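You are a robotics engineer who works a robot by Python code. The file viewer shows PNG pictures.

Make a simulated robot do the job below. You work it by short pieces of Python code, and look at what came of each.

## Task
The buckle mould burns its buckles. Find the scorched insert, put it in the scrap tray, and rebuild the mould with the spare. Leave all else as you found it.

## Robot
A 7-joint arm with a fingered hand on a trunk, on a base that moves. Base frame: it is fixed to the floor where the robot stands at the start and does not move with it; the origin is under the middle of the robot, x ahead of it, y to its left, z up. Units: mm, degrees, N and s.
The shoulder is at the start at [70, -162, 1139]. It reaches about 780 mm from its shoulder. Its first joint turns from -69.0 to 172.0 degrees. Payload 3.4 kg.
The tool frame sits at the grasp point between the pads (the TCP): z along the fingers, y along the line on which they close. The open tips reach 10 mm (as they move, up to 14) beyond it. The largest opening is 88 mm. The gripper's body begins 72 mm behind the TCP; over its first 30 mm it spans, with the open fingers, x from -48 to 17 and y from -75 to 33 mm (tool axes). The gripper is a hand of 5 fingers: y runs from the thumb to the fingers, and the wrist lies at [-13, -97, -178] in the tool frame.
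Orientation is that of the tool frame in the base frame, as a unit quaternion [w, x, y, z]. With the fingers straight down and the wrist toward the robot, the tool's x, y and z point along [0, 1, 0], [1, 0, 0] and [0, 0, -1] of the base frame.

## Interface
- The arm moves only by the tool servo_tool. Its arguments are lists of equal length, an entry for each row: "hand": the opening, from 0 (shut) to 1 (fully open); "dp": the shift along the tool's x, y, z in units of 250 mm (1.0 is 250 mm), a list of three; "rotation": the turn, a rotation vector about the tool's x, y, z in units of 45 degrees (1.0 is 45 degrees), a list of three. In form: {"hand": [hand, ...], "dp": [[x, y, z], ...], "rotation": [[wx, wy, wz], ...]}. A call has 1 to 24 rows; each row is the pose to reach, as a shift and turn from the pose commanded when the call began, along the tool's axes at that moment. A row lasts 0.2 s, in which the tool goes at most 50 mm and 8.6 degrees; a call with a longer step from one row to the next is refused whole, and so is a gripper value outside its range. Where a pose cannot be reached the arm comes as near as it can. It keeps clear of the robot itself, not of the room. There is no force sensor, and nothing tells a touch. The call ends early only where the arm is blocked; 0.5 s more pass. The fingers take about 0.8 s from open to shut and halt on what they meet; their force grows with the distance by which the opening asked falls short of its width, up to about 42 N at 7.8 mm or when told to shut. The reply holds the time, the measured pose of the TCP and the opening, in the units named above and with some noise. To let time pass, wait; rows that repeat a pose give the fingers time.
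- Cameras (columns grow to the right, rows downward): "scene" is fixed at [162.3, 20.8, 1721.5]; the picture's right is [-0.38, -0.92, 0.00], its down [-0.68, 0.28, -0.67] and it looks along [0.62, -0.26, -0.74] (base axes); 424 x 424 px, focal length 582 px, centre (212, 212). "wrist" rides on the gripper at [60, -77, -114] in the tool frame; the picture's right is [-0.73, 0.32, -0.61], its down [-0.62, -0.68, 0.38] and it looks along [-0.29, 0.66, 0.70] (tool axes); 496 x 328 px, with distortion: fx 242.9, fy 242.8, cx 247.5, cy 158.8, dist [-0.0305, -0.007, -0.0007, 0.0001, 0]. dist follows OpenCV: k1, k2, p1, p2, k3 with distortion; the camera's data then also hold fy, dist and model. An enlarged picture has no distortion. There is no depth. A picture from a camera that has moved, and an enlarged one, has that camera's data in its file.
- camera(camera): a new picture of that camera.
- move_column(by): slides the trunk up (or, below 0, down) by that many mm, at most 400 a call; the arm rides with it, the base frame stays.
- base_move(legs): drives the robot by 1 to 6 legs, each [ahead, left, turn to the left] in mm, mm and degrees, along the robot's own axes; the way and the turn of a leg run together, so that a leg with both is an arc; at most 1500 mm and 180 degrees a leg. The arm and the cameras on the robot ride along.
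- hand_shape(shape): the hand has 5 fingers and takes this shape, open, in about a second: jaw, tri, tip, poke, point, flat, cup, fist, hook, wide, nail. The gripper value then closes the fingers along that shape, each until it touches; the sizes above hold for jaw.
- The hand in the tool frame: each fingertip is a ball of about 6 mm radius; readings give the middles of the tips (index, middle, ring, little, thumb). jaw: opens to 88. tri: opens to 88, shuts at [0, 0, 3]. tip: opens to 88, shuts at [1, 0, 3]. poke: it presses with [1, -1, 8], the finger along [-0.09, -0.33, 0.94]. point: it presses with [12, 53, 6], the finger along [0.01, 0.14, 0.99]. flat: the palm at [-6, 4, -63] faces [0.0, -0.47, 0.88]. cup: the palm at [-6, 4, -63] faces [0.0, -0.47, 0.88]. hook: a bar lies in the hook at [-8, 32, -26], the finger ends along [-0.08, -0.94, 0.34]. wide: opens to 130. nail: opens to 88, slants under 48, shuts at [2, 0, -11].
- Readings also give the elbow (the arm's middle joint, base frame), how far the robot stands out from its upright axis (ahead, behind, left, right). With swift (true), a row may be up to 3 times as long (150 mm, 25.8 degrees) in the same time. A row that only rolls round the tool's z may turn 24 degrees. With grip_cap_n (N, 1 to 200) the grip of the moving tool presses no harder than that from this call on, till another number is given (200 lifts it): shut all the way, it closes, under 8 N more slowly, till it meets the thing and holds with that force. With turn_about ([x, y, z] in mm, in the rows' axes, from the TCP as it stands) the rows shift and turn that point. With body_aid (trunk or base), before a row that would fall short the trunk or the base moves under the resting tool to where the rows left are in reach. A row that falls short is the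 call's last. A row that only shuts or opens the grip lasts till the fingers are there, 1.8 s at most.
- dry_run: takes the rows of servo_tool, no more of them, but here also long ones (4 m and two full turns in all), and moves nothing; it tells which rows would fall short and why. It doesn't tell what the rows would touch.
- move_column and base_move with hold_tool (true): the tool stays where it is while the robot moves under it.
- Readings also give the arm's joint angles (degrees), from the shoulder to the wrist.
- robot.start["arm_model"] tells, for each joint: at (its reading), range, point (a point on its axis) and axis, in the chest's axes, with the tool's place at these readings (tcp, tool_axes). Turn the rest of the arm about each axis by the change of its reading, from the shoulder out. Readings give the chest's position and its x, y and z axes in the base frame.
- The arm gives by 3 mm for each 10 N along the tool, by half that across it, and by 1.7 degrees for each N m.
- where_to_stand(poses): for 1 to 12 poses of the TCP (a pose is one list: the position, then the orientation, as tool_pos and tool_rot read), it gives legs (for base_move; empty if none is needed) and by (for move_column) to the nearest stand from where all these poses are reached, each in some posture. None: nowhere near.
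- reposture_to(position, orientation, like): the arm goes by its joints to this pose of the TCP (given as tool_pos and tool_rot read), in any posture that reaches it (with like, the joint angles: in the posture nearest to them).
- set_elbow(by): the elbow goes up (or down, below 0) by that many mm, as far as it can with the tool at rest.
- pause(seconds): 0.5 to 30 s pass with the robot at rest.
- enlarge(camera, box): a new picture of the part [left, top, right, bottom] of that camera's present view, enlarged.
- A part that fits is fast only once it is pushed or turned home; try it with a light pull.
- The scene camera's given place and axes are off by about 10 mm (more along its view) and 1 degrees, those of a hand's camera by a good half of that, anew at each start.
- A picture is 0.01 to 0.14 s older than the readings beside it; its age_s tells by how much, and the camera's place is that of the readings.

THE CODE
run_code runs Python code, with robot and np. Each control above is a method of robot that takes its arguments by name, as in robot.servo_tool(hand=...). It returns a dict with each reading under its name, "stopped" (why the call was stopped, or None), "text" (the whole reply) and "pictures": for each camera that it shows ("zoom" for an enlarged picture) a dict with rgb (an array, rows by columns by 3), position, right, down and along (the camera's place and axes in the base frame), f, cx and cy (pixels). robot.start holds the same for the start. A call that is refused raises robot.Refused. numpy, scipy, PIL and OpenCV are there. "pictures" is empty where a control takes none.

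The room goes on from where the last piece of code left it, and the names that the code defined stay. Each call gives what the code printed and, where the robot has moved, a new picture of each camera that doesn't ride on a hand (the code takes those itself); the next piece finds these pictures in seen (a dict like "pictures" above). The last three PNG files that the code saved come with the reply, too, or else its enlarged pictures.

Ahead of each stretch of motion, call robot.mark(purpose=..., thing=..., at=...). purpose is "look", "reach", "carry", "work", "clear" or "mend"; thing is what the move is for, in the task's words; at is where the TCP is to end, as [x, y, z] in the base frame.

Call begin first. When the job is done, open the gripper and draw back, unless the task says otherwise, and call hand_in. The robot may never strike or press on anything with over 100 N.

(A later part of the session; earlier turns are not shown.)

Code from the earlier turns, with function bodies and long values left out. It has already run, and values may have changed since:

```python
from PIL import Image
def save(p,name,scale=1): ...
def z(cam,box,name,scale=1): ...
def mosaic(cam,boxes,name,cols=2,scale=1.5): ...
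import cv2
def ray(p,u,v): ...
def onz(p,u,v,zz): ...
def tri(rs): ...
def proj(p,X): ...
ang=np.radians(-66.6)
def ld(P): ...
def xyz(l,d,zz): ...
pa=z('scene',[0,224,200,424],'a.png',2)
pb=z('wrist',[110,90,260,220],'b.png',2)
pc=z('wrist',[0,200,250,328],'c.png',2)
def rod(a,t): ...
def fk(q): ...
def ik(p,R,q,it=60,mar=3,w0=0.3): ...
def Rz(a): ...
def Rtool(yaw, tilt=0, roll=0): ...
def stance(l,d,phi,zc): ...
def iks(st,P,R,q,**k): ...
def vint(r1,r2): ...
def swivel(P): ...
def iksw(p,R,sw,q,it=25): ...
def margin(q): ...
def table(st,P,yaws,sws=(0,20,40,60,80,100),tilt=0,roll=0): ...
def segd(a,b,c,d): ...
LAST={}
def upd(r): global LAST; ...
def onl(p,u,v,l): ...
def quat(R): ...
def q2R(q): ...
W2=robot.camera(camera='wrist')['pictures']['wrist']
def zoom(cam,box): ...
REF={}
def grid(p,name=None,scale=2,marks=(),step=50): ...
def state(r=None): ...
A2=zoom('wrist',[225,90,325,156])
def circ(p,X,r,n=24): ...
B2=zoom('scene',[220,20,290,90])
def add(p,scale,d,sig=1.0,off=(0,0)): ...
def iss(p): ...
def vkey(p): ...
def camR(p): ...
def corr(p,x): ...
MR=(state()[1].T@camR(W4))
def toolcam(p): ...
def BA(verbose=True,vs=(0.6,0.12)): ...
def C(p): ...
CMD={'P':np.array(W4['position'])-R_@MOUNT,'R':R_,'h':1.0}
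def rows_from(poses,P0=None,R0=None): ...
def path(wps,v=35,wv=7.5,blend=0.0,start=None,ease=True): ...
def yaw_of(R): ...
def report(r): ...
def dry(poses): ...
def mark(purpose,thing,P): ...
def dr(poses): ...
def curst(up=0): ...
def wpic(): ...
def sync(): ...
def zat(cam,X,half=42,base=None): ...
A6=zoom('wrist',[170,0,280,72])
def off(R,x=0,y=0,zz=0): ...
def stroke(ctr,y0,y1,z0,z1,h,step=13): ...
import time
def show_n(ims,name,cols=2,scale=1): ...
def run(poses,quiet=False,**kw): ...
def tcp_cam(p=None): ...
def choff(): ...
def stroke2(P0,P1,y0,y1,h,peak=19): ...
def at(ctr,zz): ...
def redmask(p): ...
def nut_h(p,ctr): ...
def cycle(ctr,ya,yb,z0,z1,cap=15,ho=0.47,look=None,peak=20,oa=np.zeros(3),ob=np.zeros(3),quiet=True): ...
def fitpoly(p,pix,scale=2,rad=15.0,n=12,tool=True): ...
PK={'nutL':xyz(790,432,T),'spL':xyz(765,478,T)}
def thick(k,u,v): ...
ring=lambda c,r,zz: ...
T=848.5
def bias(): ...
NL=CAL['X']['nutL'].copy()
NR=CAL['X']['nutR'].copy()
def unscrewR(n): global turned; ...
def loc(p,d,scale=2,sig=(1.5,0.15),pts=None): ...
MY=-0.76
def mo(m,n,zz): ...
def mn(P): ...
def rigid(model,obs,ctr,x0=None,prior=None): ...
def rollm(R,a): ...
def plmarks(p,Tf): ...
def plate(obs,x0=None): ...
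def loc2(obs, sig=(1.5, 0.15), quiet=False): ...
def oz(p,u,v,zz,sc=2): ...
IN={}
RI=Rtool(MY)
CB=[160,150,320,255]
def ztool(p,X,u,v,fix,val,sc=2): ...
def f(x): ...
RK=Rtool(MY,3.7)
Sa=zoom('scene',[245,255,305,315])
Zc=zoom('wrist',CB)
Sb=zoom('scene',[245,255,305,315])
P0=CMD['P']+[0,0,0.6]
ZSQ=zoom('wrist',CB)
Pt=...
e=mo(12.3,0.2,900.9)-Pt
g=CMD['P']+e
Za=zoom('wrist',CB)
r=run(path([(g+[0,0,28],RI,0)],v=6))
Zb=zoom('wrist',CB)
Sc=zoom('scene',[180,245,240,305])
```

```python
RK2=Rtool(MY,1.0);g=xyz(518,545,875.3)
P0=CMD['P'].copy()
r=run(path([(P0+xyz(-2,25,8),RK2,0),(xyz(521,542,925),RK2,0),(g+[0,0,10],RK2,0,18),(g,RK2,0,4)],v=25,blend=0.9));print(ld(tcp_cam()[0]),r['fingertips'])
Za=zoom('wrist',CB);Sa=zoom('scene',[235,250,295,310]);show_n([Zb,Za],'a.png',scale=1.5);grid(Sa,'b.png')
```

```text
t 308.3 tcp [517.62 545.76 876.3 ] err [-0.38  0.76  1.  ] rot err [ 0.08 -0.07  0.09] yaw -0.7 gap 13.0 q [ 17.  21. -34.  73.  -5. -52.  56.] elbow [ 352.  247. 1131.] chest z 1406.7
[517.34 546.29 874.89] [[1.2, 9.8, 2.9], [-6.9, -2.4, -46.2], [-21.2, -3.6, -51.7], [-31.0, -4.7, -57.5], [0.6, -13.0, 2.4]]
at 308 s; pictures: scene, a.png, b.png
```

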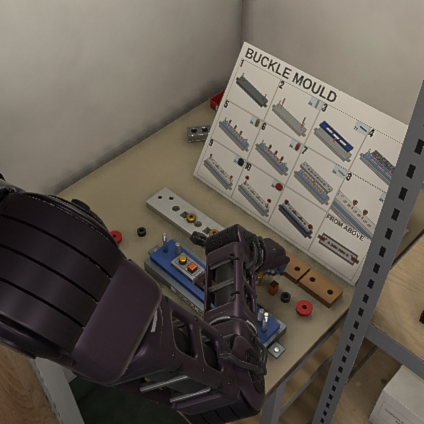

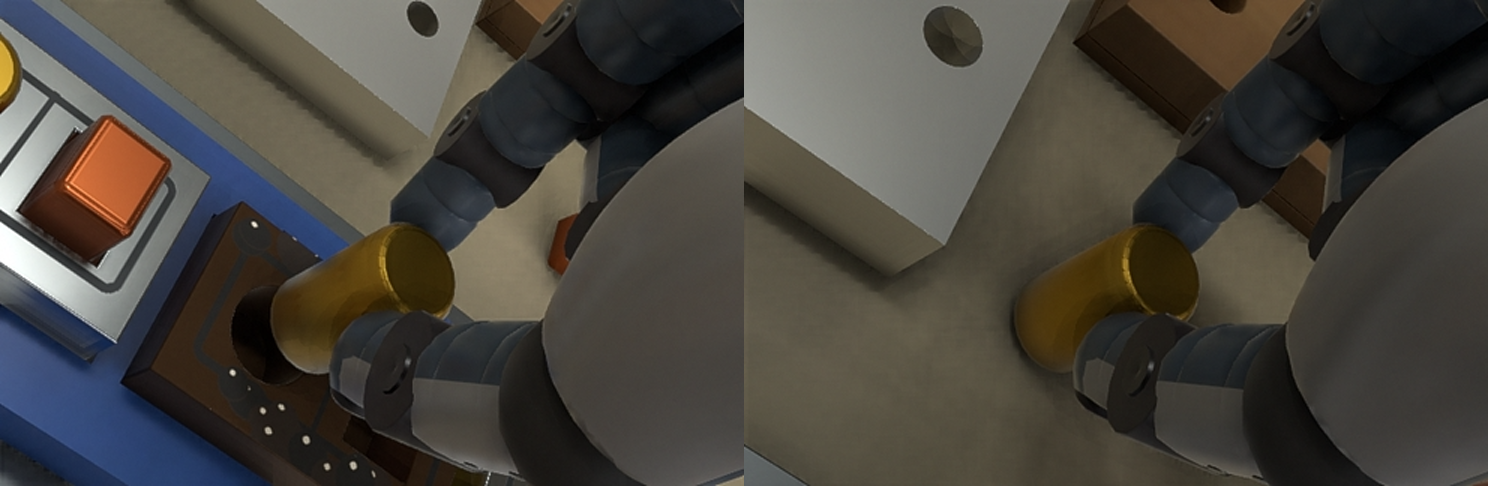

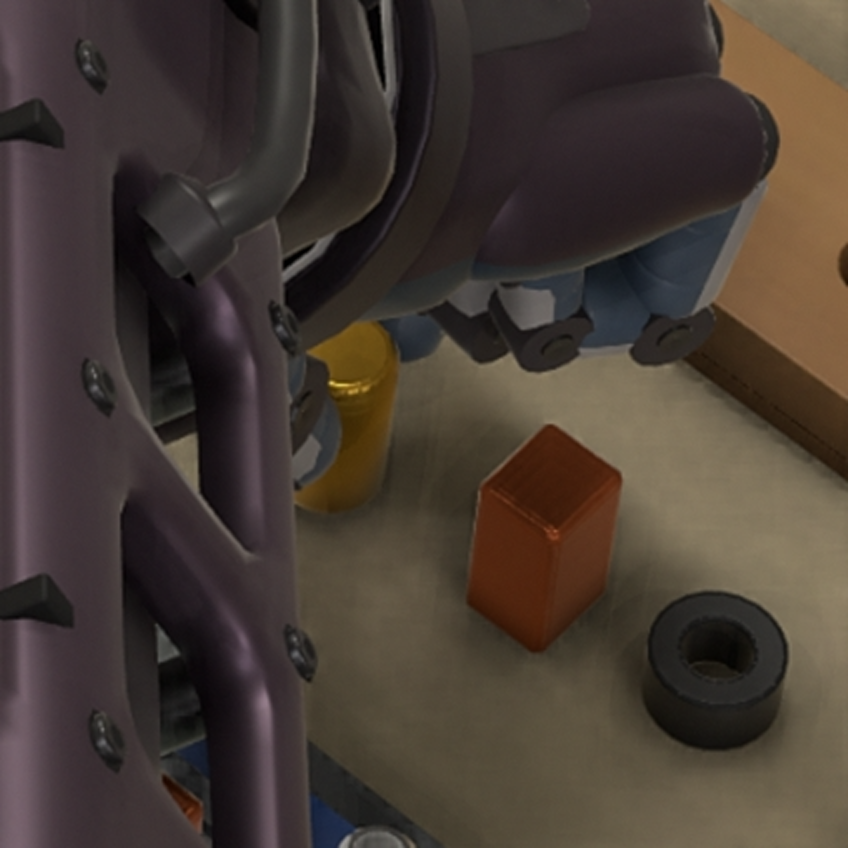

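```python
P0=CMD['P']-[0,0,0.6]
r=run([(P0,RK2,0.0)],quiet=True)
mark('clear','round core',P0+[0,0,40])
r=run([(P0+[0,0,0.6],RK2,0.29)],quiet=True);P0=CMD['P'].copy()
ZRD=zoom('wrist',CB);PK['rd_cmd']=P0.copy();grid(ZRD,'a.png')
g=mo(0.8,0,925)
mark('reach','scorched insert',mo(0,0,892))
r=run(path([(P0+[0,0,22],RK2,0.30,14),(P0+xyz(8,-10,55),RK2,0.4),(g,RI,0.55)],blend=0.9));print(mn(tcp_cam()[0]))
ZI=zoom('wrist',[100,130,320,275]);grid(ZI,'b.png',marks=[proj(C(ZI),IN[k]) for k in IN])
qa=C(A2);qs=C(REF['spare'])
X,e=tri([ray(qa,588/2,129/2),ray(qs,(959-636)/1.5,(766-636)/1.5)]);print('tray FL rim',ld(X),e);zr=X[2]
print('BL rim',ld(onz(qa,750/2,181/2,zr)),'front rim',ld(onz(qa,690/2,355/2,zr)),'back rim',ld(onz(qa,820/2,303/2,zr)),'FL bottom',ld(onz(qa,524/2,190/2,T)),'floor BL',ld(onz(qa,711/2,235/2,T+3)))
q6=C(A6);print('front bottom',ld(onz(q6,495/2,2/2,T)),'FR bottom',ld(onz(q6,600/2,(762-648)/2,T)))
print('label',ld(tri([ray(qa,562/2,239/2),ray(qs,(1009-636)/1.5,(862-636)/1.5)])[0]))
print('wall/table edge',ld(onz(qa,155/2,0,T)),ld(onz(qa,560/2,133/2,T)),'wall corner',vint(ray(qa,960/2,0),ray(C(B2),(832-636)/1.5,10/1.5)))
print('sheet BL',ld(tri([ray(qa,176/2,610/2),ray(q6,243/2,(1183-648)/2)])[0]),ld(onz(q6,236/2,(1202-648)/2,T)),'spare near-right',ld(onz(qa,513/2,388/2,869.7)),'bottom',ld(onz(q6,360/2,(786-648)/2,T)),ld(onz(q6,83/2,(682-648)/2,T)))
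```

```text
t 312.2 tcp [555.92 462.3  926.7 ] err [-1.92  0.22  1.7 ] rot err [-0.42 -0.21 -0.04] yaw -0.8 gap 49.0 q [  7.  20. -36.  99. -11. -72.  60.] elbow [ 338.  204. 1117.] chest z 1408.4
[ -1.3    0.95 923.89]
tray FL rim [943.3  866.02 872.43] [0.07080761293914911, 0.07080761293899118]
BL rim [943.33 945.92 872.43] front rim [872.79 860.11 872.43] back rim [902.22 949.56 872.43] FL bottom [942.19 866.71 848.5 ] floor BL [941.55 954.11 851.5 ]
front bottom [869.71 862.16 848.5 ] FR bottom [839.58 864.97 848.5 ]
label [921.34 862.41 854.21]
wall/table edge [970.88 742.98 848.5 ] [968.77 901.28 848.5 ] wall corner (array([ 983.78, 1017.84,  926.33]), array([ 983.78, 1017.84, 1001.75]))
sheet BL [804.87 664.65 852.14] [804.03 664.17 848.5 ] spare near-right [854.99 778.76 869.7 ] bottom [854.73 780.36 848.5 ] [888.39 734.11 848.5 ]
at 312 s; pictures: scene, a.png, b.png
```

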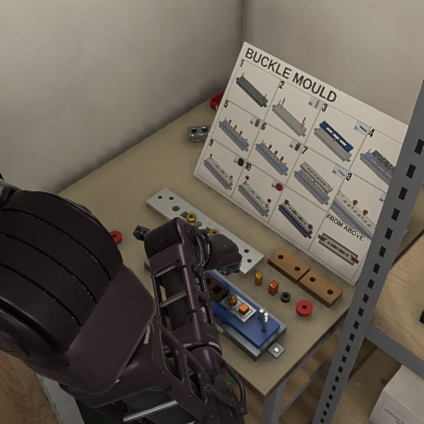

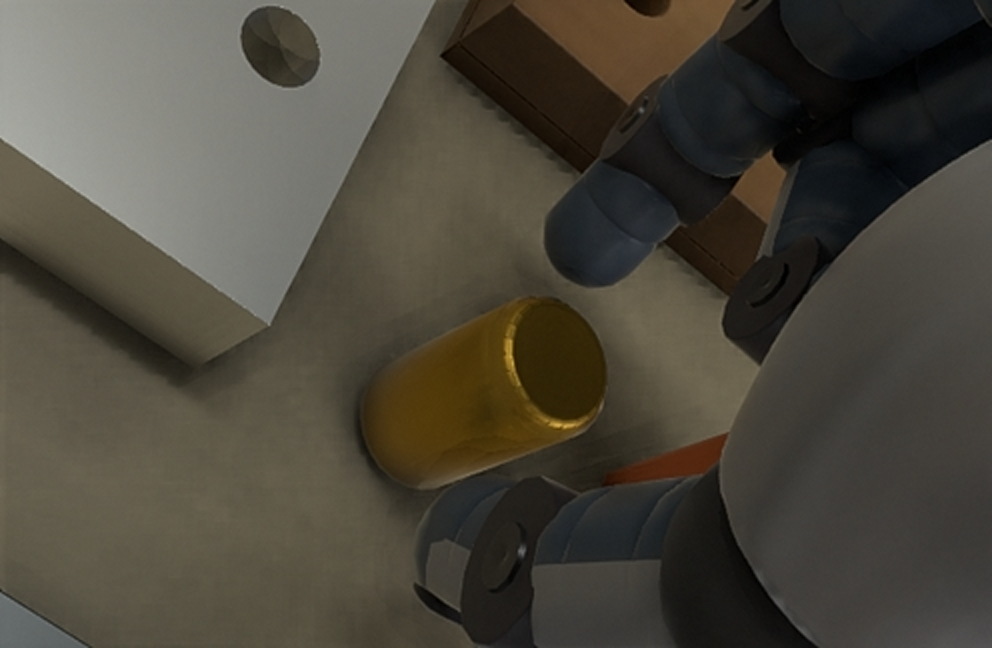

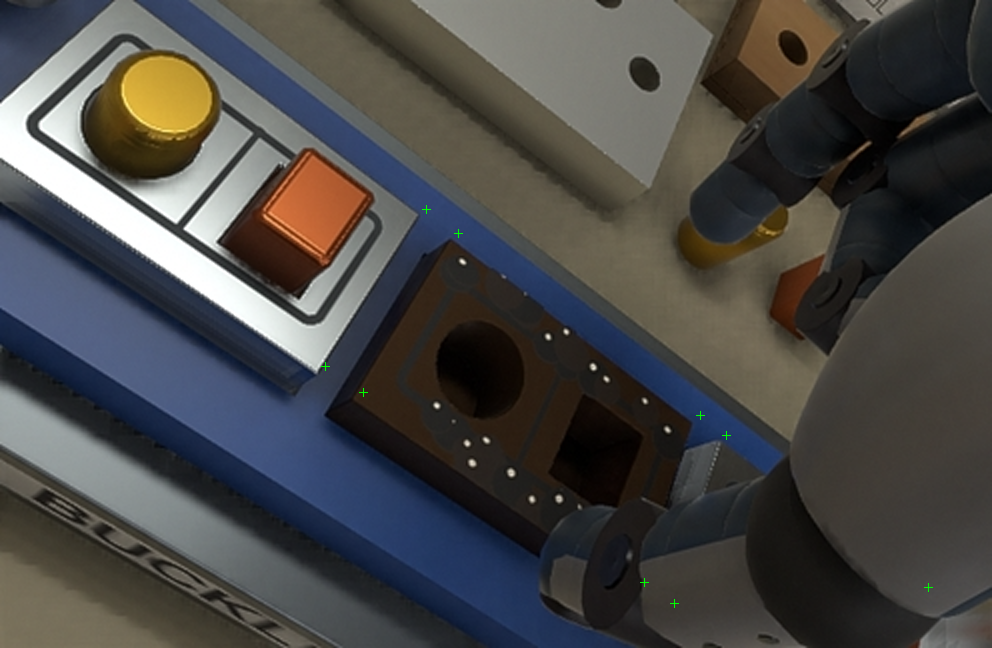

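```python
def chain(q,st):
    c,Rc=st;p,R,J,A=fk(q);return Rc@p+c,Rc@R,J@Rc.T+c,A@Rc.T
def spheres(P,R,J,A):
    S=[]
    t=lambda x,y,zz:P+R@np.array([x,y,zz],float)
    S+=[('cam',t(66,-89,-127)+R@MR[:,0]*k,18) for k in (-10,10)]
    S+=[('brk',t(35,-85,-130),16)]
    S+=[('hand',t(x,y,zz),rr) for x,y,zz,rr in ((0,15,-75,20),(-30,15,-75,20),(0,25,-45,14),(-32,18,-45,16),(-12,-20,-95,33),(-13,-45,-112,38),(0,-45,-65,20),(0,-35,-30,12),(0,27,-20,10))]
    S+=[('j7',J[6],40)]
    S+=[('wrist',J[5]+A[5]*k,38) for k in (-14,14)]
    n=(J[5]-J[4])/np.linalg.norm(J[5]-J[4])
    S+=[('fore',J[5]-n*k+A[5]*s_,36) for k in (45,90,135,180) for s_ in (-10,10)]
    S+=[('elbow',J[3]+A[3]*k,48) for k in (-15,15)]
    S+=[('upper',J[1]+(J[3]-J[1])*k,58) for k in (0.3,0.55,0.8)]
    S+=[('sh',J[1],75)]
    return S
Pn,Rn,J,A=chain(np.array(LAST['joint angles']),curst());print(ld(Pn),ld(LAST['tool_pos']))
S=zoom('scene',[110,200,290,380]);im=grid(S,scale=2.5);q=C(S)
for nm,X,rr in spheres(Pn,Rn,J,A):
    u,v=proj(q,X)*2.5;cv2.circle(im,(int(u),int(v)),int(rr*q['f']*2.5/((X-q['position'])@q['along'])),(0,255,0),1)
Image.fromarray(im).save('a.png')
```

```text
[557.8  463.24 926.64] [555.92 462.3  926.7 ]
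at 312 s; pictures: a.png
```

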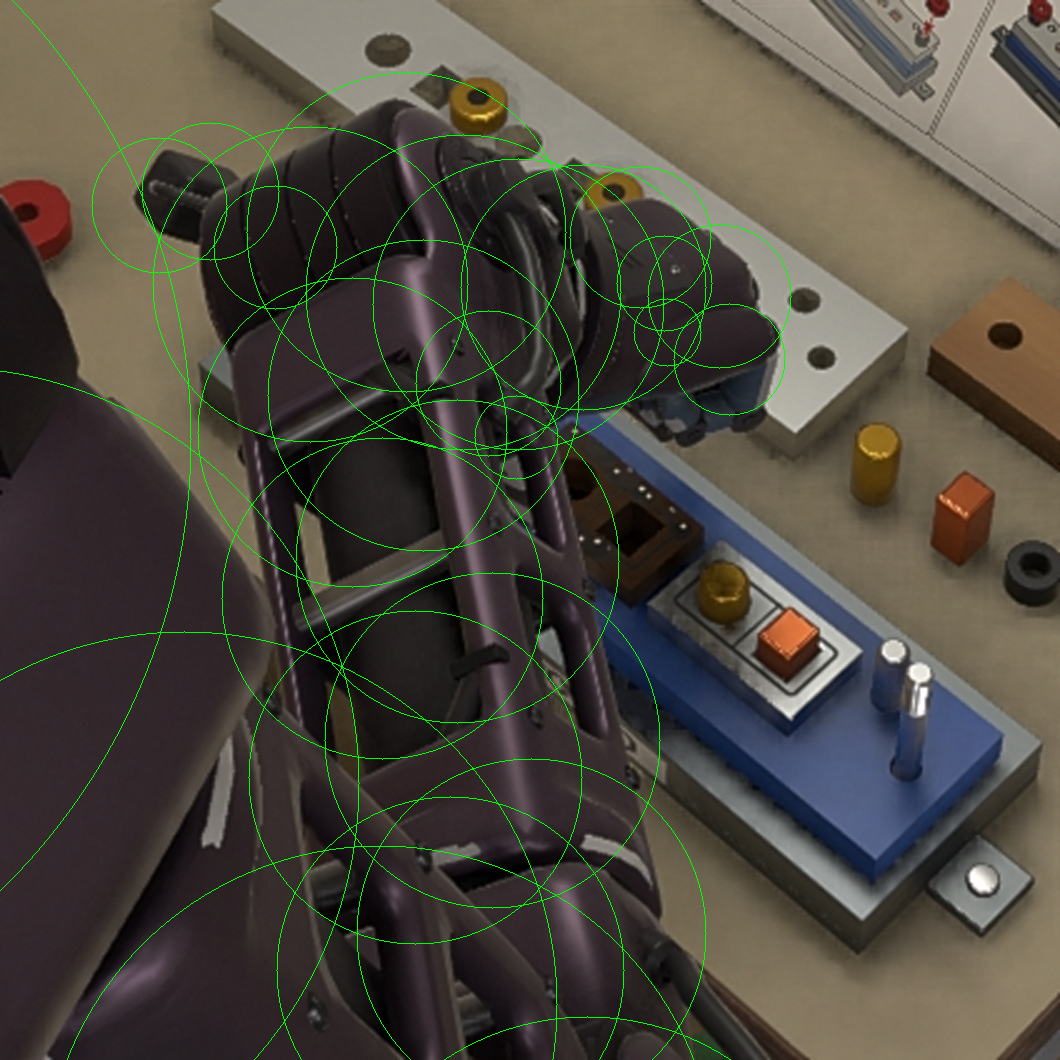

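```python
def spheres(P,R,J,A):
    S=[]
    t=lambda x,y,zz:P+R@np.array([x,y,zz],float)
    S+=[('cam',t(65,-87,-125),19),('brk',t(35,-85,-130),16)]
    S+=[('hand',t(x,y,zz),rr) for x,y,zz,rr in ((0,15,-75,19),(-30,15,-75,19),(0,25,-45,14),(-32,18,-45,16),(-12,-20,-95,33),(-13,-45,-112,36),(0,-45,-65,19),(0,-35,-30,12),(0,27,-20,10))]
    S+=[('j7',J[6],38)]
    S+=[('wrist',J[5]+A[5]*k,36) for k in (-14,14)]
    n=(J[5]-J[4])/np.linalg.norm(J[5]-J[4])
    S+=[('fore',J[5]-n*k+A[5]*s_,35) for k in (45,90,135,180) for s_ in (-9,9)]
    S+=[('elbow',J[3]+A[3]*k,48) for k in (-15,15)]
    S+=[('upper',J[1]+(J[3]-J[1])*k,58) for k in (0.3,0.55,0.8)]
    S+=[('sh',J[1],75)]
    return S
TRI=np.array([[662,850],[813,1116],[900,850.]])
def dpoly(p):
    ds=[];ins=True
    for i in range(3):
        a,b=TRI[i],TRI[(i+1)%3];u=b-a;t=np.clip((p-a)@u/(u@u),0,1);ds.append(np.linalg.norm(p-a-t*u));ins&=(u[0]*(p-a)[1]-u[1]*(p-a)[0])<0
    return -min(ds) if ins else min(ds)
def dbox(p,lo,hi):
    d=np.maximum(np.array(lo)-p,p-np.array(hi));return np.linalg.norm(np.maximum(d,0))+min(d.max(),0)
def clearance(P,R,J,A):
    out=[]
    for nm,X,rr in spheres(P,R,J,A):
        p=ld(X);a=dpoly(p[1:]);b=p[0]-804
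        ds={'sheet':np.hypot(max(a,0),max(b,0))+min(max(a,b),0),'wall':980-p[0],'table':dbox(p,(367,395,800),(980,1015,848.5)),'door':dbox(p,(844,-700,0),(1000,270,2100)),'handle':dbox(p,(785,10,1000),(850,160,1050)),'post':dbox(p,(-500,543,0),(342,1000,2000)),'mould':dbox(p,(418,420,848),(700,505,931)),'plate':dbox(p,(540,525,848),(820,600,875)),'tray':dbox(p,(833,858,848),(948,953,873))+(15 if rr<15 else 0)}
        k=min(ds,key=ds.get);out.append((ds[k]-rr,nm,k))
    return min(out)
def evalpose(st,P,R,sw,q=None):
    c,Rc=st;q,ok,_=iksw(Rc.T@(P-c),Rc.T@R,sw,[30,40,-30,50,0,-20,40.] if q is None else q,it=15)
    if not ok: return (-99,'ik',''),q,-99
    return clearance(*chain(q,st)),q,min(margin(q),q[3]-15)
t0=time.time();res=[]
for phi in (60,80):
  for zc in (1100,1200):
    st=stance(560,145,phi,zc)
    best=[]
    for yaw in (0,15,30):
      for tilt in (10,20,30):
        for roll in (-20,-10,0):
          for sw in (20,):
            cl,q,mg=evalpose(st,xyz(895,897,880),Rtool(yaw,tilt,roll),sw)
            if mg>4: best.append((round(cl[0]),cl[1:],yaw,tilt,roll,sw,q.round()))
    best.sort(key=lambda a:-a[0]);print(phi,zc);[print('  ',b) for b in best[:4]]
print(time.time()-t0, ld(Rtool(0,0,-20)[:,2]))
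```

```text
60 1100
   (11, ('cam', 'wall'), 15, 10, -10, 20, array([ 71.,  26., -12.,  26., -12., -60.,  31.]))
   (7, ('fore', 'sheet'), 15, 20, -10, 20, array([ 58.,  26.,  -7.,  45., -19., -61.,  36.]))
   (6, ('fore', 'sheet'), 30, 10, -20, 20, array([ 65.,  27., -10.,  35., -10., -59.,  14.]))
   (1, ('cam', 'wall'), 0, 10, 0, 20, array([ 72.,  25., -13.,  23., -14., -61.,  49.]))
60 1200
   (17, ('cam', 'wall'), 15, 30, -10, 20, array([ 51.,  22.,  -6.,  31., -44., -40.,  64.]))
   (9, ('fore', 'sheet'), 30, 20, -20, 20, array([ 54.,  23.,  -6.,  29., -27., -38.,  34.]))
   (6, ('fore', 'sheet'), 30, 30, -20, 20, array([ 47.,  23.,  -4.,  38., -41., -35.,  47.]))
   (-5, ('wrist', 'sheet'), 15, 20, 0, 20, array([ 52.,  26.,  -4.,  34., -17., -40.,  44.]))
80 1100
   (4, ('fore', 'sheet'), 15, 10, -10, 20, array([ 44.,  48.,  14.,  52.,  -7., -71.,  24.]))
   (2, ('upper', 'mould'), 30, 10, -20, 20, array([ 41.,  47.,  17.,  56.,  -6., -68.,   7.]))
   (1, ('cam', 'wall'), 0, 10, 0, 20, array([ 45.,  48.,  14.,  51.,  -9., -73.,  41.]))
   (-8, ('cam', 'wall'), 15, 10, -20, 20, array([ 50.,  46.,   8.,  45., -17., -72.,  24.]))
80 1200
   (14, ('fore', 'sheet'), 15, 20, -10, 20, array([ 32.,  40.,  21.,  49., -21., -50.,  38.]))
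   (12, ('elbow', 'mould'), 15, 30, -10, 20, array([ 26.,  36.,  23.,  54., -34., -44.,  49.]))
   (11, ('fore', 'sheet'), 30, 10, -20, 20, array([ 37.,  43.,  18.,  43., -10., -51.,  14.]))
   (10, ('cam', 'wall'), 15, 10, -10, 20, array([ 41.,  44.,  15.,  38., -12., -54.,  31.]))
3.2903575897216797 [-0.34 -0.   -0.94]
at 312 s; pictures: none, as the robot has not moved
```

```python
from scipy.optimize import minimize
SPC=xyz(884.3,766.5,869.7)
for phi,zc in ((70,1200),(80,1250),(70,1260)):
  st=stance(565,150,phi,zc);print('stance',phi,zc)
  for roll in (0,-10,-15,-20,-25,-30):
    o=[]
    for sw in (-10,20,50):
        cl,q,mg=evalpose(st,SPC+[0,0,-1],Rtool(51.7,2,roll),sw);o.append((round(cl[0]),cl[1:],round(mg)))
    print('  spare roll',roll,o)
def opt(st,x0):
    def f(x):
        l,d,yaw,tilt,roll,sw=x
        cl,q,mg=evalpose(st,xyz(l,d,880),Rtool(yaw,tilt,roll),sw)
        cl2,q2,mg2=evalpose(st,xyz(l,d-10,905),Rtool(yaw,tilt,roll),sw,q) if mg>-50 else (cl,q,mg)
        pen=max(0,8-mg)*3+max(0,abs(l-891)-16)*2+max(0,892-d)*2+max(0,tilt-25)*0.5+max(0,abs(roll)-15)*.5
        return -min(cl[0],cl2[0])+pen
    s=minimize(f,x0,method='Nelder-Mead',options=dict(maxfev=250,initial_simplex=np.vstack([x0,x0+np.diag([8,5,8,6,6,20])])))
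    x=s.x;return x.round(1),evalpose(st,xyz(x[0],x[1],880),Rtool(*x[2:5]),x[5]),s.fun
for phi,zc in ((70,1200),(80,1250),(70,1260)):
    print(phi,zc,opt(stance(565,150,phi,zc),np.array([895,895,15,25,-10,20.])))
```

```text
stance 70 1200
  spare roll 0 [(-19, ('elbow', 'mould'), 2), (-16, ('j7', 'sheet'), 8), (-16, ('j7', 'sheet'), 19)]
  spare roll -10 [(-26, ('elbow', 'mould'), 5), (-21, ('elbow', 'mould'), 7), (5, ('j7', 'sheet'), 15)]
  spare roll -15 [(-29, ('elbow', 'mould'), 7), (-24, ('elbow', 'mould'), 7), (16, ('j7', 'sheet'), 13)]
  spare roll -20 [(-32, ('elbow', 'mould'), 9), (-27, ('elbow', 'mould'), 7), (24, ('hand', 'sheet'), 11)]
  spare roll -25 [(-34, ('elbow', 'mould'), 11), (-30, ('elbow', 'mould'), 7), (29, ('elbow', 'mould'), 9)]
  spare roll -30 [(-37, ('elbow', 'mould'), 14), (-32, ('elbow', 'mould'), 8), (25, ('elbow', 'mould'), 7)]
stance 80 1250
  spare roll 0 [(-16, ('j7', 'sheet'), 8), (-16, ('j7', 'sheet'), 15), (-16, ('j7', 'sheet'), 26)]
  spare roll -10 [(5, ('j7', 'sheet'), 12), (5, ('j7', 'sheet'), 15), (5, ('j7', 'sheet'), 23)]
  spare roll -15 [(6, ('elbow', 'mould'), 14), (10, ('elbow', 'mould'), 15), (16, ('j7', 'sheet'), 21)]
  spare roll -20 [(3, ('elbow', 'mould'), 16), (7, ('elbow', 'mould'), 16), (24, ('hand', 'sheet'), 19)]
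  spare roll -25 [(0, ('elbow', 'mould'), 19), (5, ('elbow', 'mould'), 16), (29, ('hand', 'table'), 17)]
  spare roll -30 [(-2, ('elbow', 'mould'), 22), (2, ('elbow', 'mould'), 17), (28, ('hand', 'table'), 15)]
stance 70 1260
  spare roll 0 [(-16, ('j7', 'sheet'), 13), (-16, ('j7', 'sheet'), 18), (-16, ('j7', 'sheet'), 28)]
  spare roll -10 [(5, ('j7', 'sheet'), 16), (5, ('j7', 'sheet'), 18), (5, ('j7', 'sheet'), 25)]
  spare roll -15 [(16, ('j7', 'sheet'), 18), (16, ('j7', 'sheet'), 18), (16, ('j7', 'sheet'), 23)]
  spare roll -20 [(19, ('elbow', 'mould'), 20), (23, ('elbow', 'mould'), 18), (24, ('hand', 'sheet'), 21)]
  spare roll -25 [(17, ('elbow', 'mould'), 22), (21, ('elbow', 'mould'), 19), (30, ('hand', 'table'), 19)]
  spare roll -30 [(15, ('elbow', 'mould'), 25), (19, ('elbow', 'mould'), 19), (29, ('hand', 'table'), 17)]
70 1200 (array([893.3, 892.1,  18.6,  24. , -13.2, -13.6]), ((np.float64(19.866445722303865), 'cam', 'wall'), array([ 42.61,  18.74,  37.09,  51.04, -45.21, -39.75,  23.58]), np.float64(36.03875088996643)), np.float64(-19.866445722303865))
80 1250 (array([893.7, 892. ,  15.8,  24.8,  -9.6,   8.6]), ((np.float64(19.894454802026303), 'cam', 'wall'), array([ 28.68,  31.81,  32.42,  46.48, -37.2 , -37.46,  42.8 ]), np.float64(31.478182977480465)), np.float64(-19.894454802026303))
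70 1260 (array([894. , 892. ,  16.3,  25. ,  -9.6,  10.6]), ((np.float64(21.07415183169715), 'wrist', 'sheet'), array([ 40.39,  27.11,  15.4 ,  33.58, -45.1 , -34.21,  55.04]), np.float64(18.576452072698707)), np.float64(-21.07415183169715))
at 312 s; pictures: none, as the robot has not moved
```

```python
for s_ in ((542,4,17,1408),(542,4,17,1450),(550,10,30,1420),(550,10,30,1450),(555,20,45,1420),(565,150,80,1450),(565,150,80,1400)):
    st=stance(*s_);o=''
    for nm,Pt,R in (('hov',mo(0,0,918),Rtool(0,2,-16)),('in',mo(0,0,888),Rtool(0,2,-16)),('plhi',mo(0,0,955),Rtool(0)),('L0',at(NL,930),Rtool(-4)),('L134',at(NL,930),Rtool(134)),('R-21',at(NR,930),Rtool(-21)),('R78',at(NR,930),Rtool(78)),('plpk',xyz(680,565,858),Rtool(0))):
        ms=[evalpose(st,Pt,R,sw,[20,20,-30,90,0,-40,40.])[2] for sw in (10,35,70)]
        o+=' %s %s'%(nm,np.round(ms).astype(int))
    print(s_,o)
```

```text
(542, 4, 17, 1408)  hov [ 5 -3 -7] in [11  3 -2] plhi [7 3 3] L0 [6 1 1] L134 [-7  0 12] R-21 [11  5  2] R78 [-9  6 30] plpk [-99 -99 -99]
(542, 4, 17, 1450)  hov [13  5  1] in [19 11  6] plhi [16 11 10] L0 [15  9  9] L134 [-99 -99 -99] R-21 [19 13  9] R78 [-2 11 33] plpk [-99 -99 -99]
(550, 10, 30, 1420)  hov [ 8 -1 -7] in [13  4 -2] plhi [11  7  4] L0 [ 6  0 -2] L134 [-14  -3  15] R-21 [17 12  7] R78 [-12   3  27] plpk [25 32 32]
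(550, 10, 30, 1450)  hov [13  4 -2] in [19 10  3] plhi [17 12  9] L0 [12  5  3] L134 [-7  1 16] R-21 [23 17 12] R78 [-7  7 30] plpk [13 13 13]
(555, 20, 45, 1420)  hov [11  1 -7] in [17  6 -3] plhi [15 11  7] L0 [ 6 -2 -5] L134 [-20  -7  15] R-21 [12 19 13] R78 [-18  -3  22] plpk [30 27 25]
(565, 150, 80, 1450)  hov [-99 -14   7] in [-99 -12   8] plhi [-11 -20 -15] L0 [ 13   1 -12] L134 [-26 -12  14] R-21 [-136  -99  -15] R78 [-32 -19   4] plpk [11 24 21]
(565, 150, 80, 1400)  hov [-99 -99   6] in [-23 -99   7] plhi [-12 -23 -18] L0 [  5  -7 -19] L134 [-35 -18  10] R-21 [-142 -164  -18] R78 [-41 -26   0] plpk [ 9 23 14]
at 312 s; pictures: none, as the robot has not moved
```

```python
print('frame',ld(onz(C(pb),312/2,398/2,0)),ld(onz(C(pb),358/2,412/2,0)),'door',ld(onz(C(pb),5/2,291/2,0)),ld(onz(C(pb),300/2,378/2,0)),'legL',ld(onz(C(pb),515/2,382/2,0)),'legR',ld(onz(C(pc),700/2,400/2,0)))
print('frame W2',ld(onz(C(W2),267/2,443/2,0)),ld(onz(C(W2),281/2,457/2,0)),'leg',ld(onz(C(W2),360/2,472/2,0)))
print('low shelf',ld(tri([ray(C(pb),615/2,322/2),ray(C(W2),402/2,457/2),ray(C(pa),470/2,483/2)])[0]),'upper',ld(tri([ray(C(pb),705/2,250/2),ray(C(W2),447/2,432/2),ray(C(pa),438/2,345/2)])[0]))
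for zz in (150,180,210): print(zz,ld(onz(C(pb),577/2,640/2,zz)),ld(onz(C(W2),293/2,652/2,zz)),ld(onz(C(pa),805/2,845/2,zz)))
Pt,Rt=loc2([(ZI,2,[(IN['1FR'],317,373),(IN['1BR'],417,215),(IN['2BL'],449,238),(IN['2FL'],355,399),(IN['2BR'],692,423),(IN['3BL'],719,441)])]);bI=Pt-CMD['P']
r=upd(robot.hand_shape(shape='tri'));CMD['h']=1.0;report(r)
```

```text
frame [866.56 217.02   0.  ] [864.92 264.99   0.  ] door [889.24 -64.67   0.  ] [884.78 201.14   0.  ] legL [953.9  431.65   0.  ] legR [391.52 418.36   0.  ]
frame W2 [869.6  218.43   0.  ] [863.61 262.25   0.  ] leg [952.48 436.31   0.  ]
low shelf [1014.04  494.45   95.24] upper [1021.26  501.14  271.58]
150 [624.15 467.88 150.  ] [540.29 462.85 150.  ] [635.13 460.18 150.  ]
180 [614.84 453.09 180.  ] [533.89 453.08 180.  ] [626.06 452.04 180.  ]
210 [605.52 438.29 210.  ] [527.49 443.31 210.  ] [617.   443.89 210.  ]
loc: shift [-0.24  0.91  1.15] rot [ 0.05  0.06 -0.02] res 0.8 tcp(mn) [ -1.58   2.01 925.17] bias(mn) [-2.38  2.01  0.17] rot err [-0.54  0.02  0.03]
t 313.1 tcp [556.02 462.57 926.6 ] err [-1.81  0.49  1.6 ] rot err [-0.42 -0.21 -0.04] yaw -0.8 gap 78.1 q [  7.  20. -36.  99. -11. -72.  60.] elbow [ 340.  202. 1120.] chest z 1408.4
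at 313 s; pictures: scene
```

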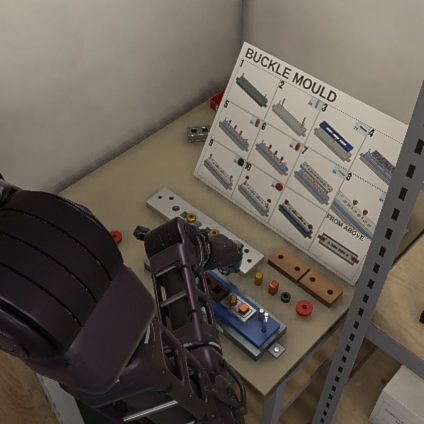

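```python
RG=Rtool(MY,1.5)
g=mo(0.2+1.6,-0.9,892.2)
r=run(path([(g+[0,0,14],RG,0.50),(g,RG,0.48,6)],v=12,blend=0.5));print(mn(tcp_cam()[0]),r['fingertips'])
IB=[100,120,320,265]
Za=zoom('wrist',IB);grid(Za,'a.png',marks=[proj(C(Za),IN[k]) for k in IN])
```

```text
t 316.9 tcp [558.15 461.42 893.5 ] err [-0.69  0.23  1.3 ] rot err [ 0.22 -0.02 -0.04] yaw -0.8 gap 42.4 q [  6.  19. -37.  92. -15. -65.  62.] elbow [ 346.  197. 1116.] chest z 1408.4
[  0.34  -0.27 892.92] [[6.1, 27.1, 3.7], [-7.4, 27.6, 3.4], [-21.5, -6.3, -45.8], [-31.0, -6.6, -52.2], [0.2, -28.1, 2.9]]
at 317 s; pictures: scene, a.png
```

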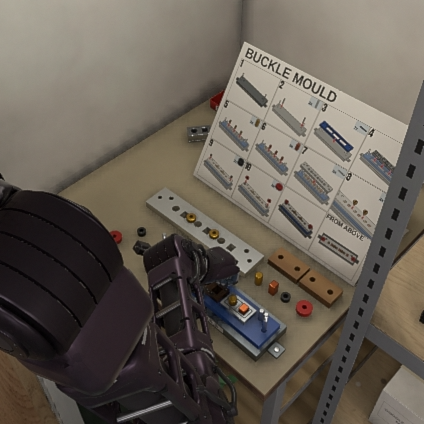

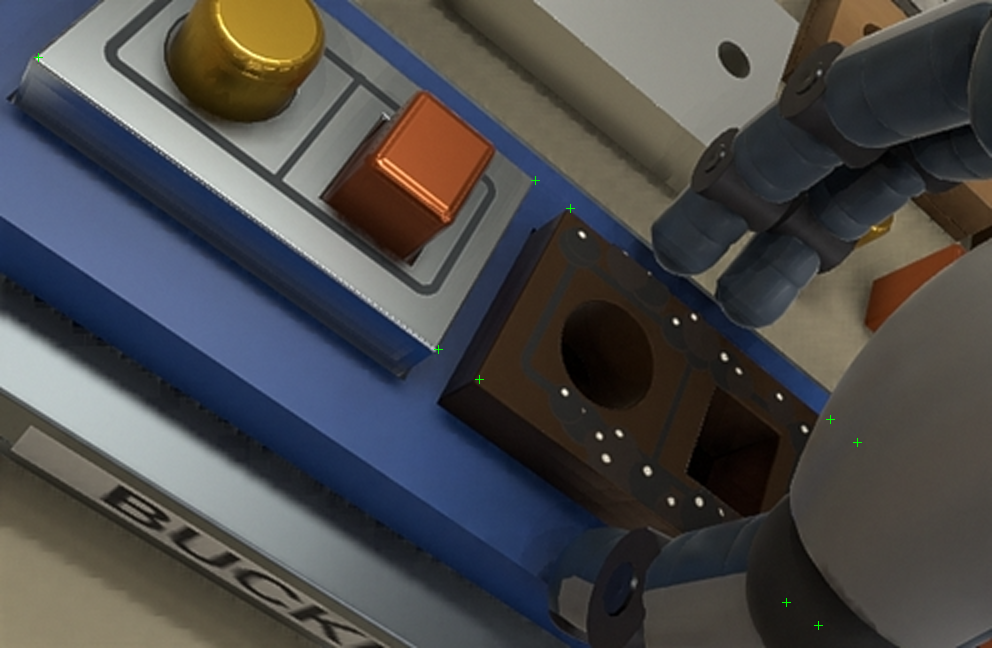

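```python
g=CMD['P']-[0,0,1.3]
r=run([(g,RG,0.44),(g,RG,0.0)],grip_cap_n=15);print(mn(tcp_cam()[0]),r['fingertips'])
Za=zoom('wrist',IB);GIN=dict(CMD)
mark('carry','scorched insert',xyz(894,893,878))
r=run(path([(g+[0,0,22],RG,0)],v=4));print(mn(tcp_cam()[0]),r['fingertips'])
Zb=zoom('wrist',IB);grid(Za,'a.png');grid(Zb,'b.png');grid(zoom('scene',[185,255,255,325]),'c.png')
```

```text
t 318.0 tcp [559.7  462.63 891.9 ] err [0.85 1.44 1.  ] rot err [-0.   -0.07 -0.04] yaw -0.8 gap 32.1 q [  7.  18. -37.  91. -15. -65.  62.] elbow [ 347.  200. 1115.] chest z 1408.4
[  0.15   1.5  892.27] [[6.7, 19.4, 4.3], [-7.1, 19.4, 3.7], [-21.1, -5.5, -46.5], [-31.0, -6.6, -52.2], [-0.1, -27.0, 4.2]]
t 320.0 tcp [558.1  460.53 913.3 ] err [-0.74 -0.67  0.4 ] rot err [ 0.22 -0.02  0.09] yaw -0.7 gap 23.4 q [  7.  20. -37.  97. -13. -69.  62.] elbow [ 341.  199. 1116.] chest z 1407.8
[  0.16   0.74 913.33] [[7.5, 16.1, 3.5], [-6.7, 16.5, 3.2], [-20.6, -5.1, -55.2], [-31.2, -5.0, -59.4], [-1.1, -23.7, 2.6]]
at 320 s; pictures: scene, a.png, b.png, c.png
```

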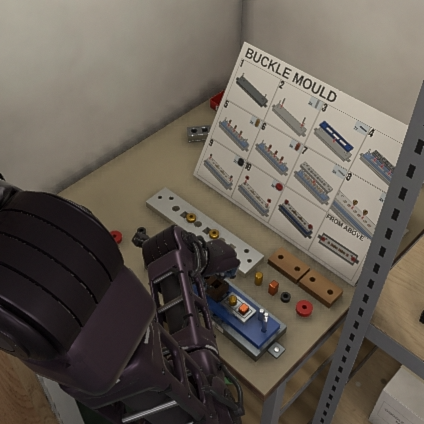

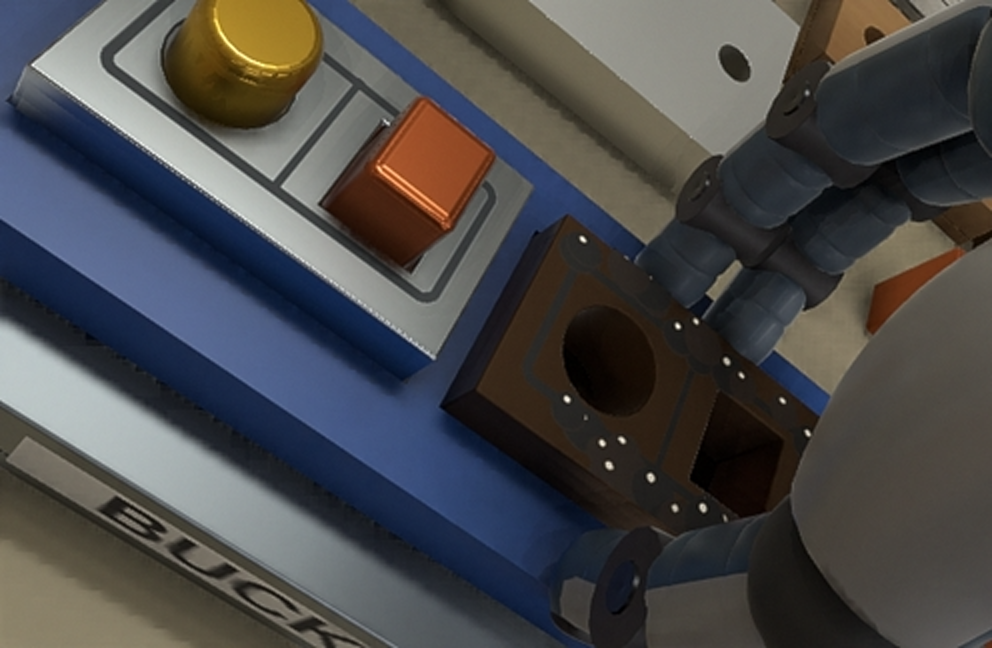

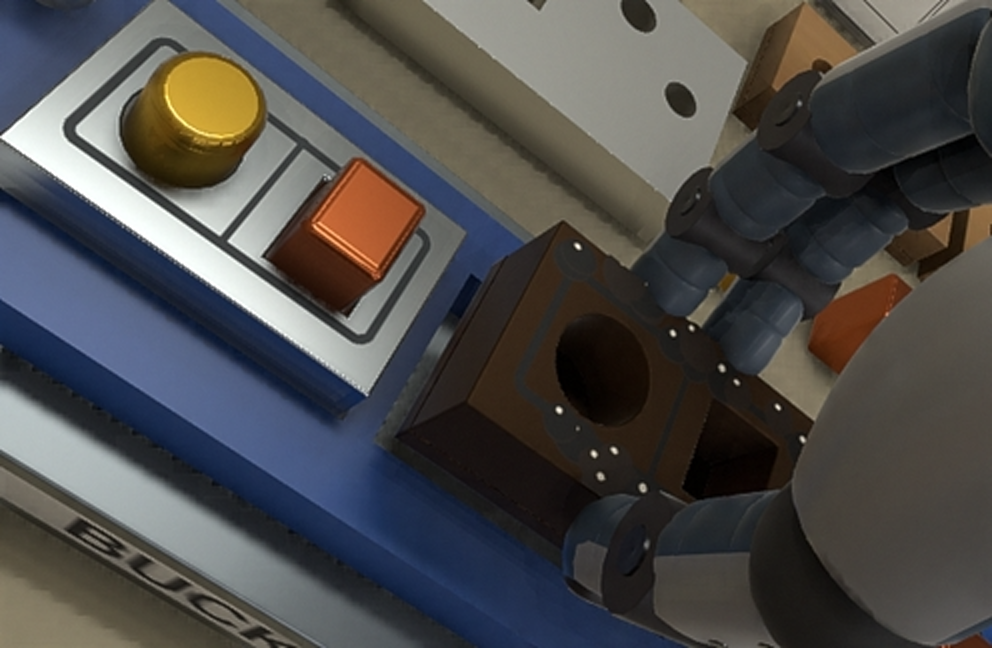

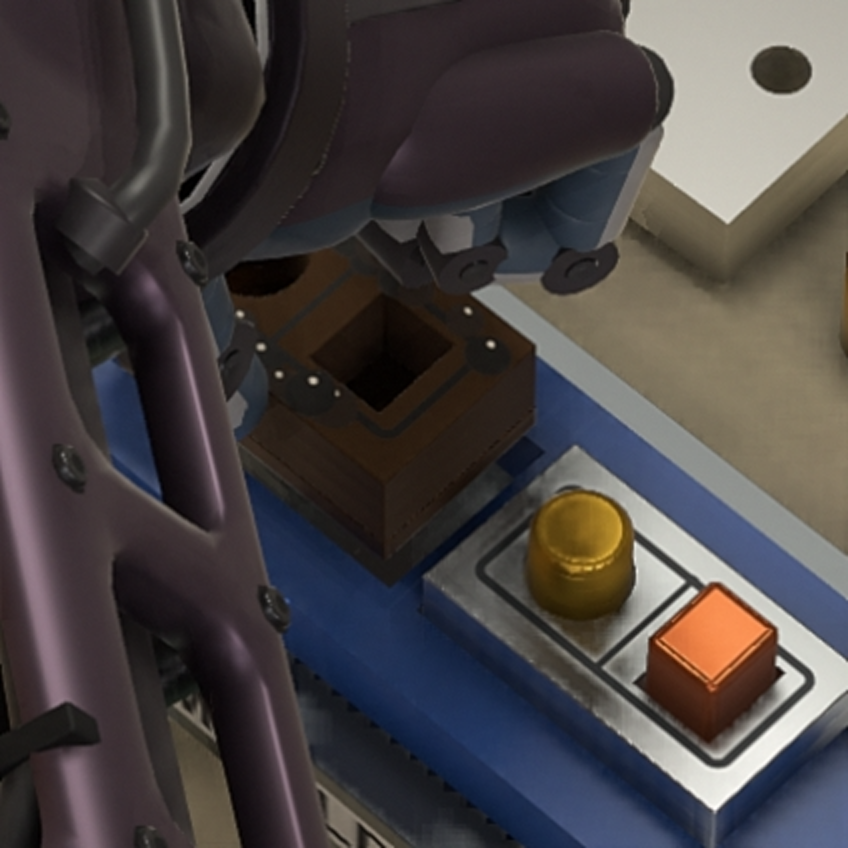

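```python
P0=CMD['P'].copy()
PT1=xyz(775,545,935);RT1=Rtool(28,10,-3)
pp=path([(P0+xyz(3,25,18),RG,0),(xyz(620,535,938),Rtool(8,4),0),(PT1,RT1,0)],v=30,blend=1.2);print(dr(pp),len(pp))
for s in np.linspace(0,1,5):
    st=stance(542+26*s-20*np.sin(np.pi*s),4+148*s,17+63*s,1408)
    print(s,[(lambda a:(round(a[0][0]),a[0][1:],round(a[2])))(evalpose(st,PT1,RT1,sw)) for sw in (20,50,80)])
r=run(pp);print(r['fingertips'])
Zc=zoom('wrist',IB);show_n([Zb,Zc],'a.png',scale=1.5)
POCK=zoom('scene',[185,255,255,325]);grid(POCK,'b.png');grid(wpic(),'c.png')
```

```text
every row is in reach 11
0.0 [(52, ('hand', 'mould'), 16), (52, ('hand', 'mould'), 23), (52, ('hand', 'mould'), 24)]
0.25 [(52, ('hand', 'mould'), 28), (52, ('hand', 'mould'), 23), (52, ('hand', 'mould'), 22)]
0.5 [(52, ('hand', 'mould'), 22), (52, ('hand', 'mould'), 15), (52, ('hand', 'mould'), 11)]
0.75 [(52, ('hand', 'mould'), 21), (52, ('hand', 'mould'), 12), (52, ('hand', 'mould'), 5)]
1.0 [(52, ('hand', 'mould'), 22), (52, ('hand', 'mould'), 16), (52, ('hand', 'mould'), 5)]
t 323.2 tcp [774.18 547.38 933.9 ] err [-0.82  2.38 -1.1 ] rot err [-0.02 -0.01 -0.22] yaw 27.8 gap 22.8 q [ 37.  -2. -54.  51.  -9. -44.  51.] elbow [ 505.  297. 1169.] chest z 1407.8
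[[7.5, 16.1, 3.5], [-6.7, 16.5, 3.2], [-20.6, -5.1, -55.2], [-31.2, -5.0, -59.4], [-1.1, -23.7, 2.6]]
at 323 s; pictures: scene, a.png, b.png, c.png
```

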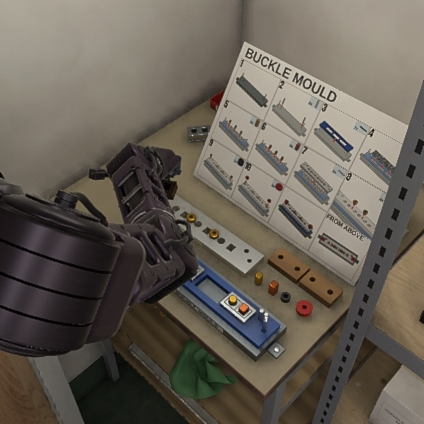

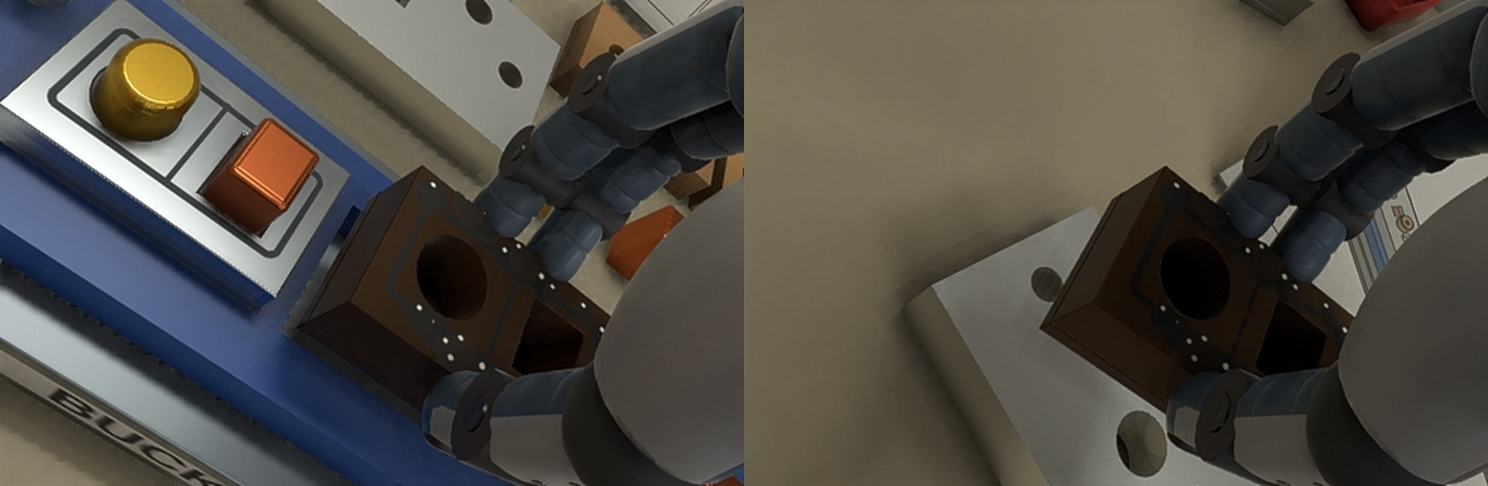

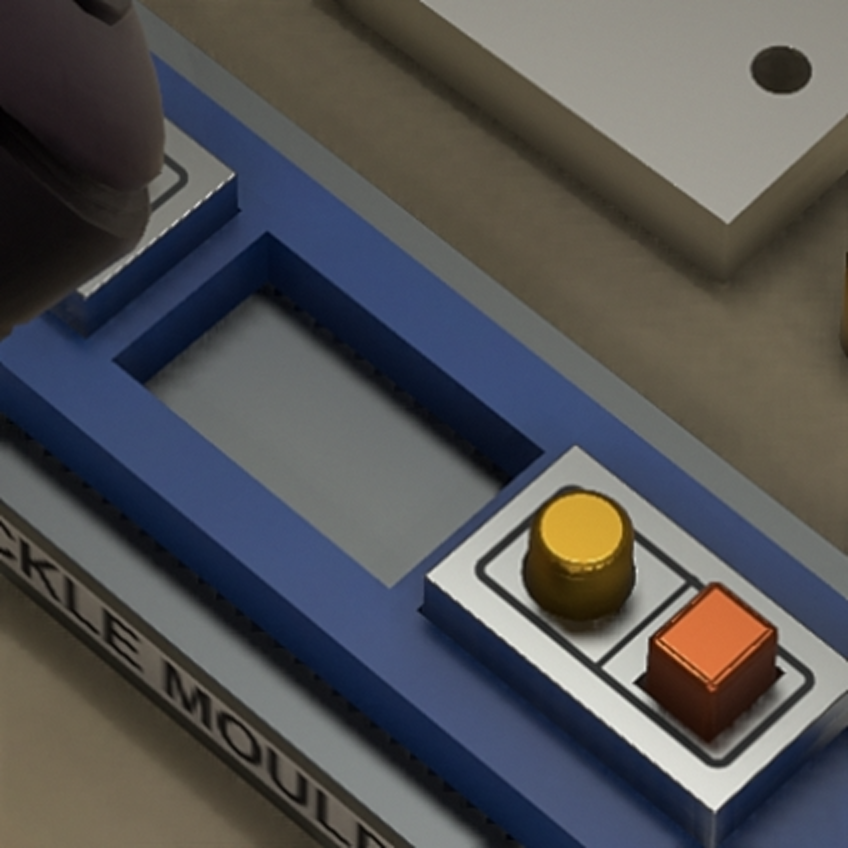

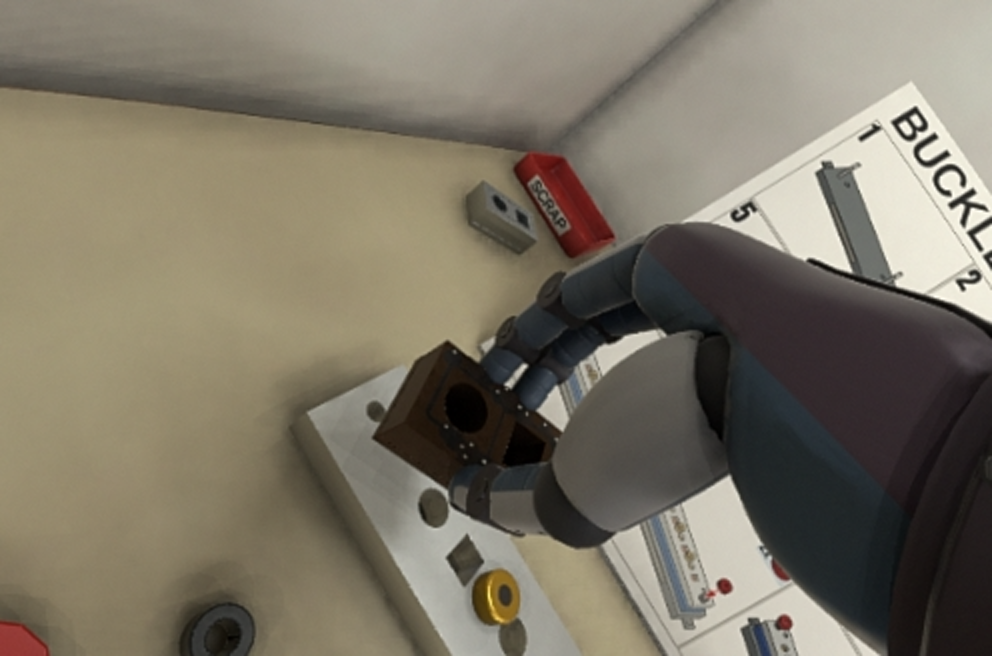

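```python
TZ1=zoom('wrist',[220,60,330,140])
def leg_to(l,d,phi):
    c,Rc=curst();h0=np.degrees(np.arctan2(Rc[1,0],Rc[0,0]));th=(np.degrees(ang)+phi-h0)
    xy=np.array(LAST['robot x, y, heading'][:2])+np.array([-0.8,-0.5])
    ch=Rz(-h0-th/2)[:2,:2]@(xyz(l,d,0)[:2]-xy);t=np.radians(th)/2;ch/=np.sin(t)/t if abs(t)>1e-3 else 1
    return [float(ch[0]),float(ch[1]),float(th)]
lg=leg_to(570,152,80);print(lg)
r=upd(robot.base_move(legs=[lg],hold_tool=True));print(r['text']);report(r);print(ld(r['chest position']))
Zd=zoom('wrist',IB);show_n([Zc,Zd],'a.png',scale=1.5);grid(TZ1,'b.png')
```

```text
[124.46861510467771, -98.92888201996493, 62.62966058047585]
t: 332.2
tool_pos: [923.9, -196.5, 933.7]
tool_rot: [0.091, 0.9, 0.426, 0.013]
finger_gap: 22.7
shape: tri
fingertips: [[7.5, 16.1, 3.5], [-7.9, 16.5, 3.2], [-20.9, -3.4, -54.8], [-31.2, -5.0, -59.4], [-1.1, -23.7, 2.6]]
joint angles: [-29.7, 44.8, -18.5, 117.0, -22.5, -76.8, 98.4]
elbow: [648.1, -281.8, 1198.8]
trunk travel left (down, up): [-895.0, 45.0]
robot x, y, heading: [581.3, 88.2, 12.7]
stands out: [305.0, 261.0, 261.0, 452.0]
chest position: [582.3, 83.7, 1408.6]
chest axes: [[0.9746, 0.2239, 0.0001], [-0.2239, 0.9746, 0.0018], [0.0003, -0.0018, 1.0]]
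t 332.2 tcp [769.87 547.26 933.7 ] err [-5.13  2.26 -1.3 ] rot err [-0.13 -0.1  -0.49] yaw 27.5 gap 22.7 q [-30.  45. -18. 117. -22. -77.  98.] elbow [ 483.  516. 1199.] chest z 1408.6
[ 567.65  154.44 1408.6 ]
at 332 s; pictures: scene, a.png, b.png
```

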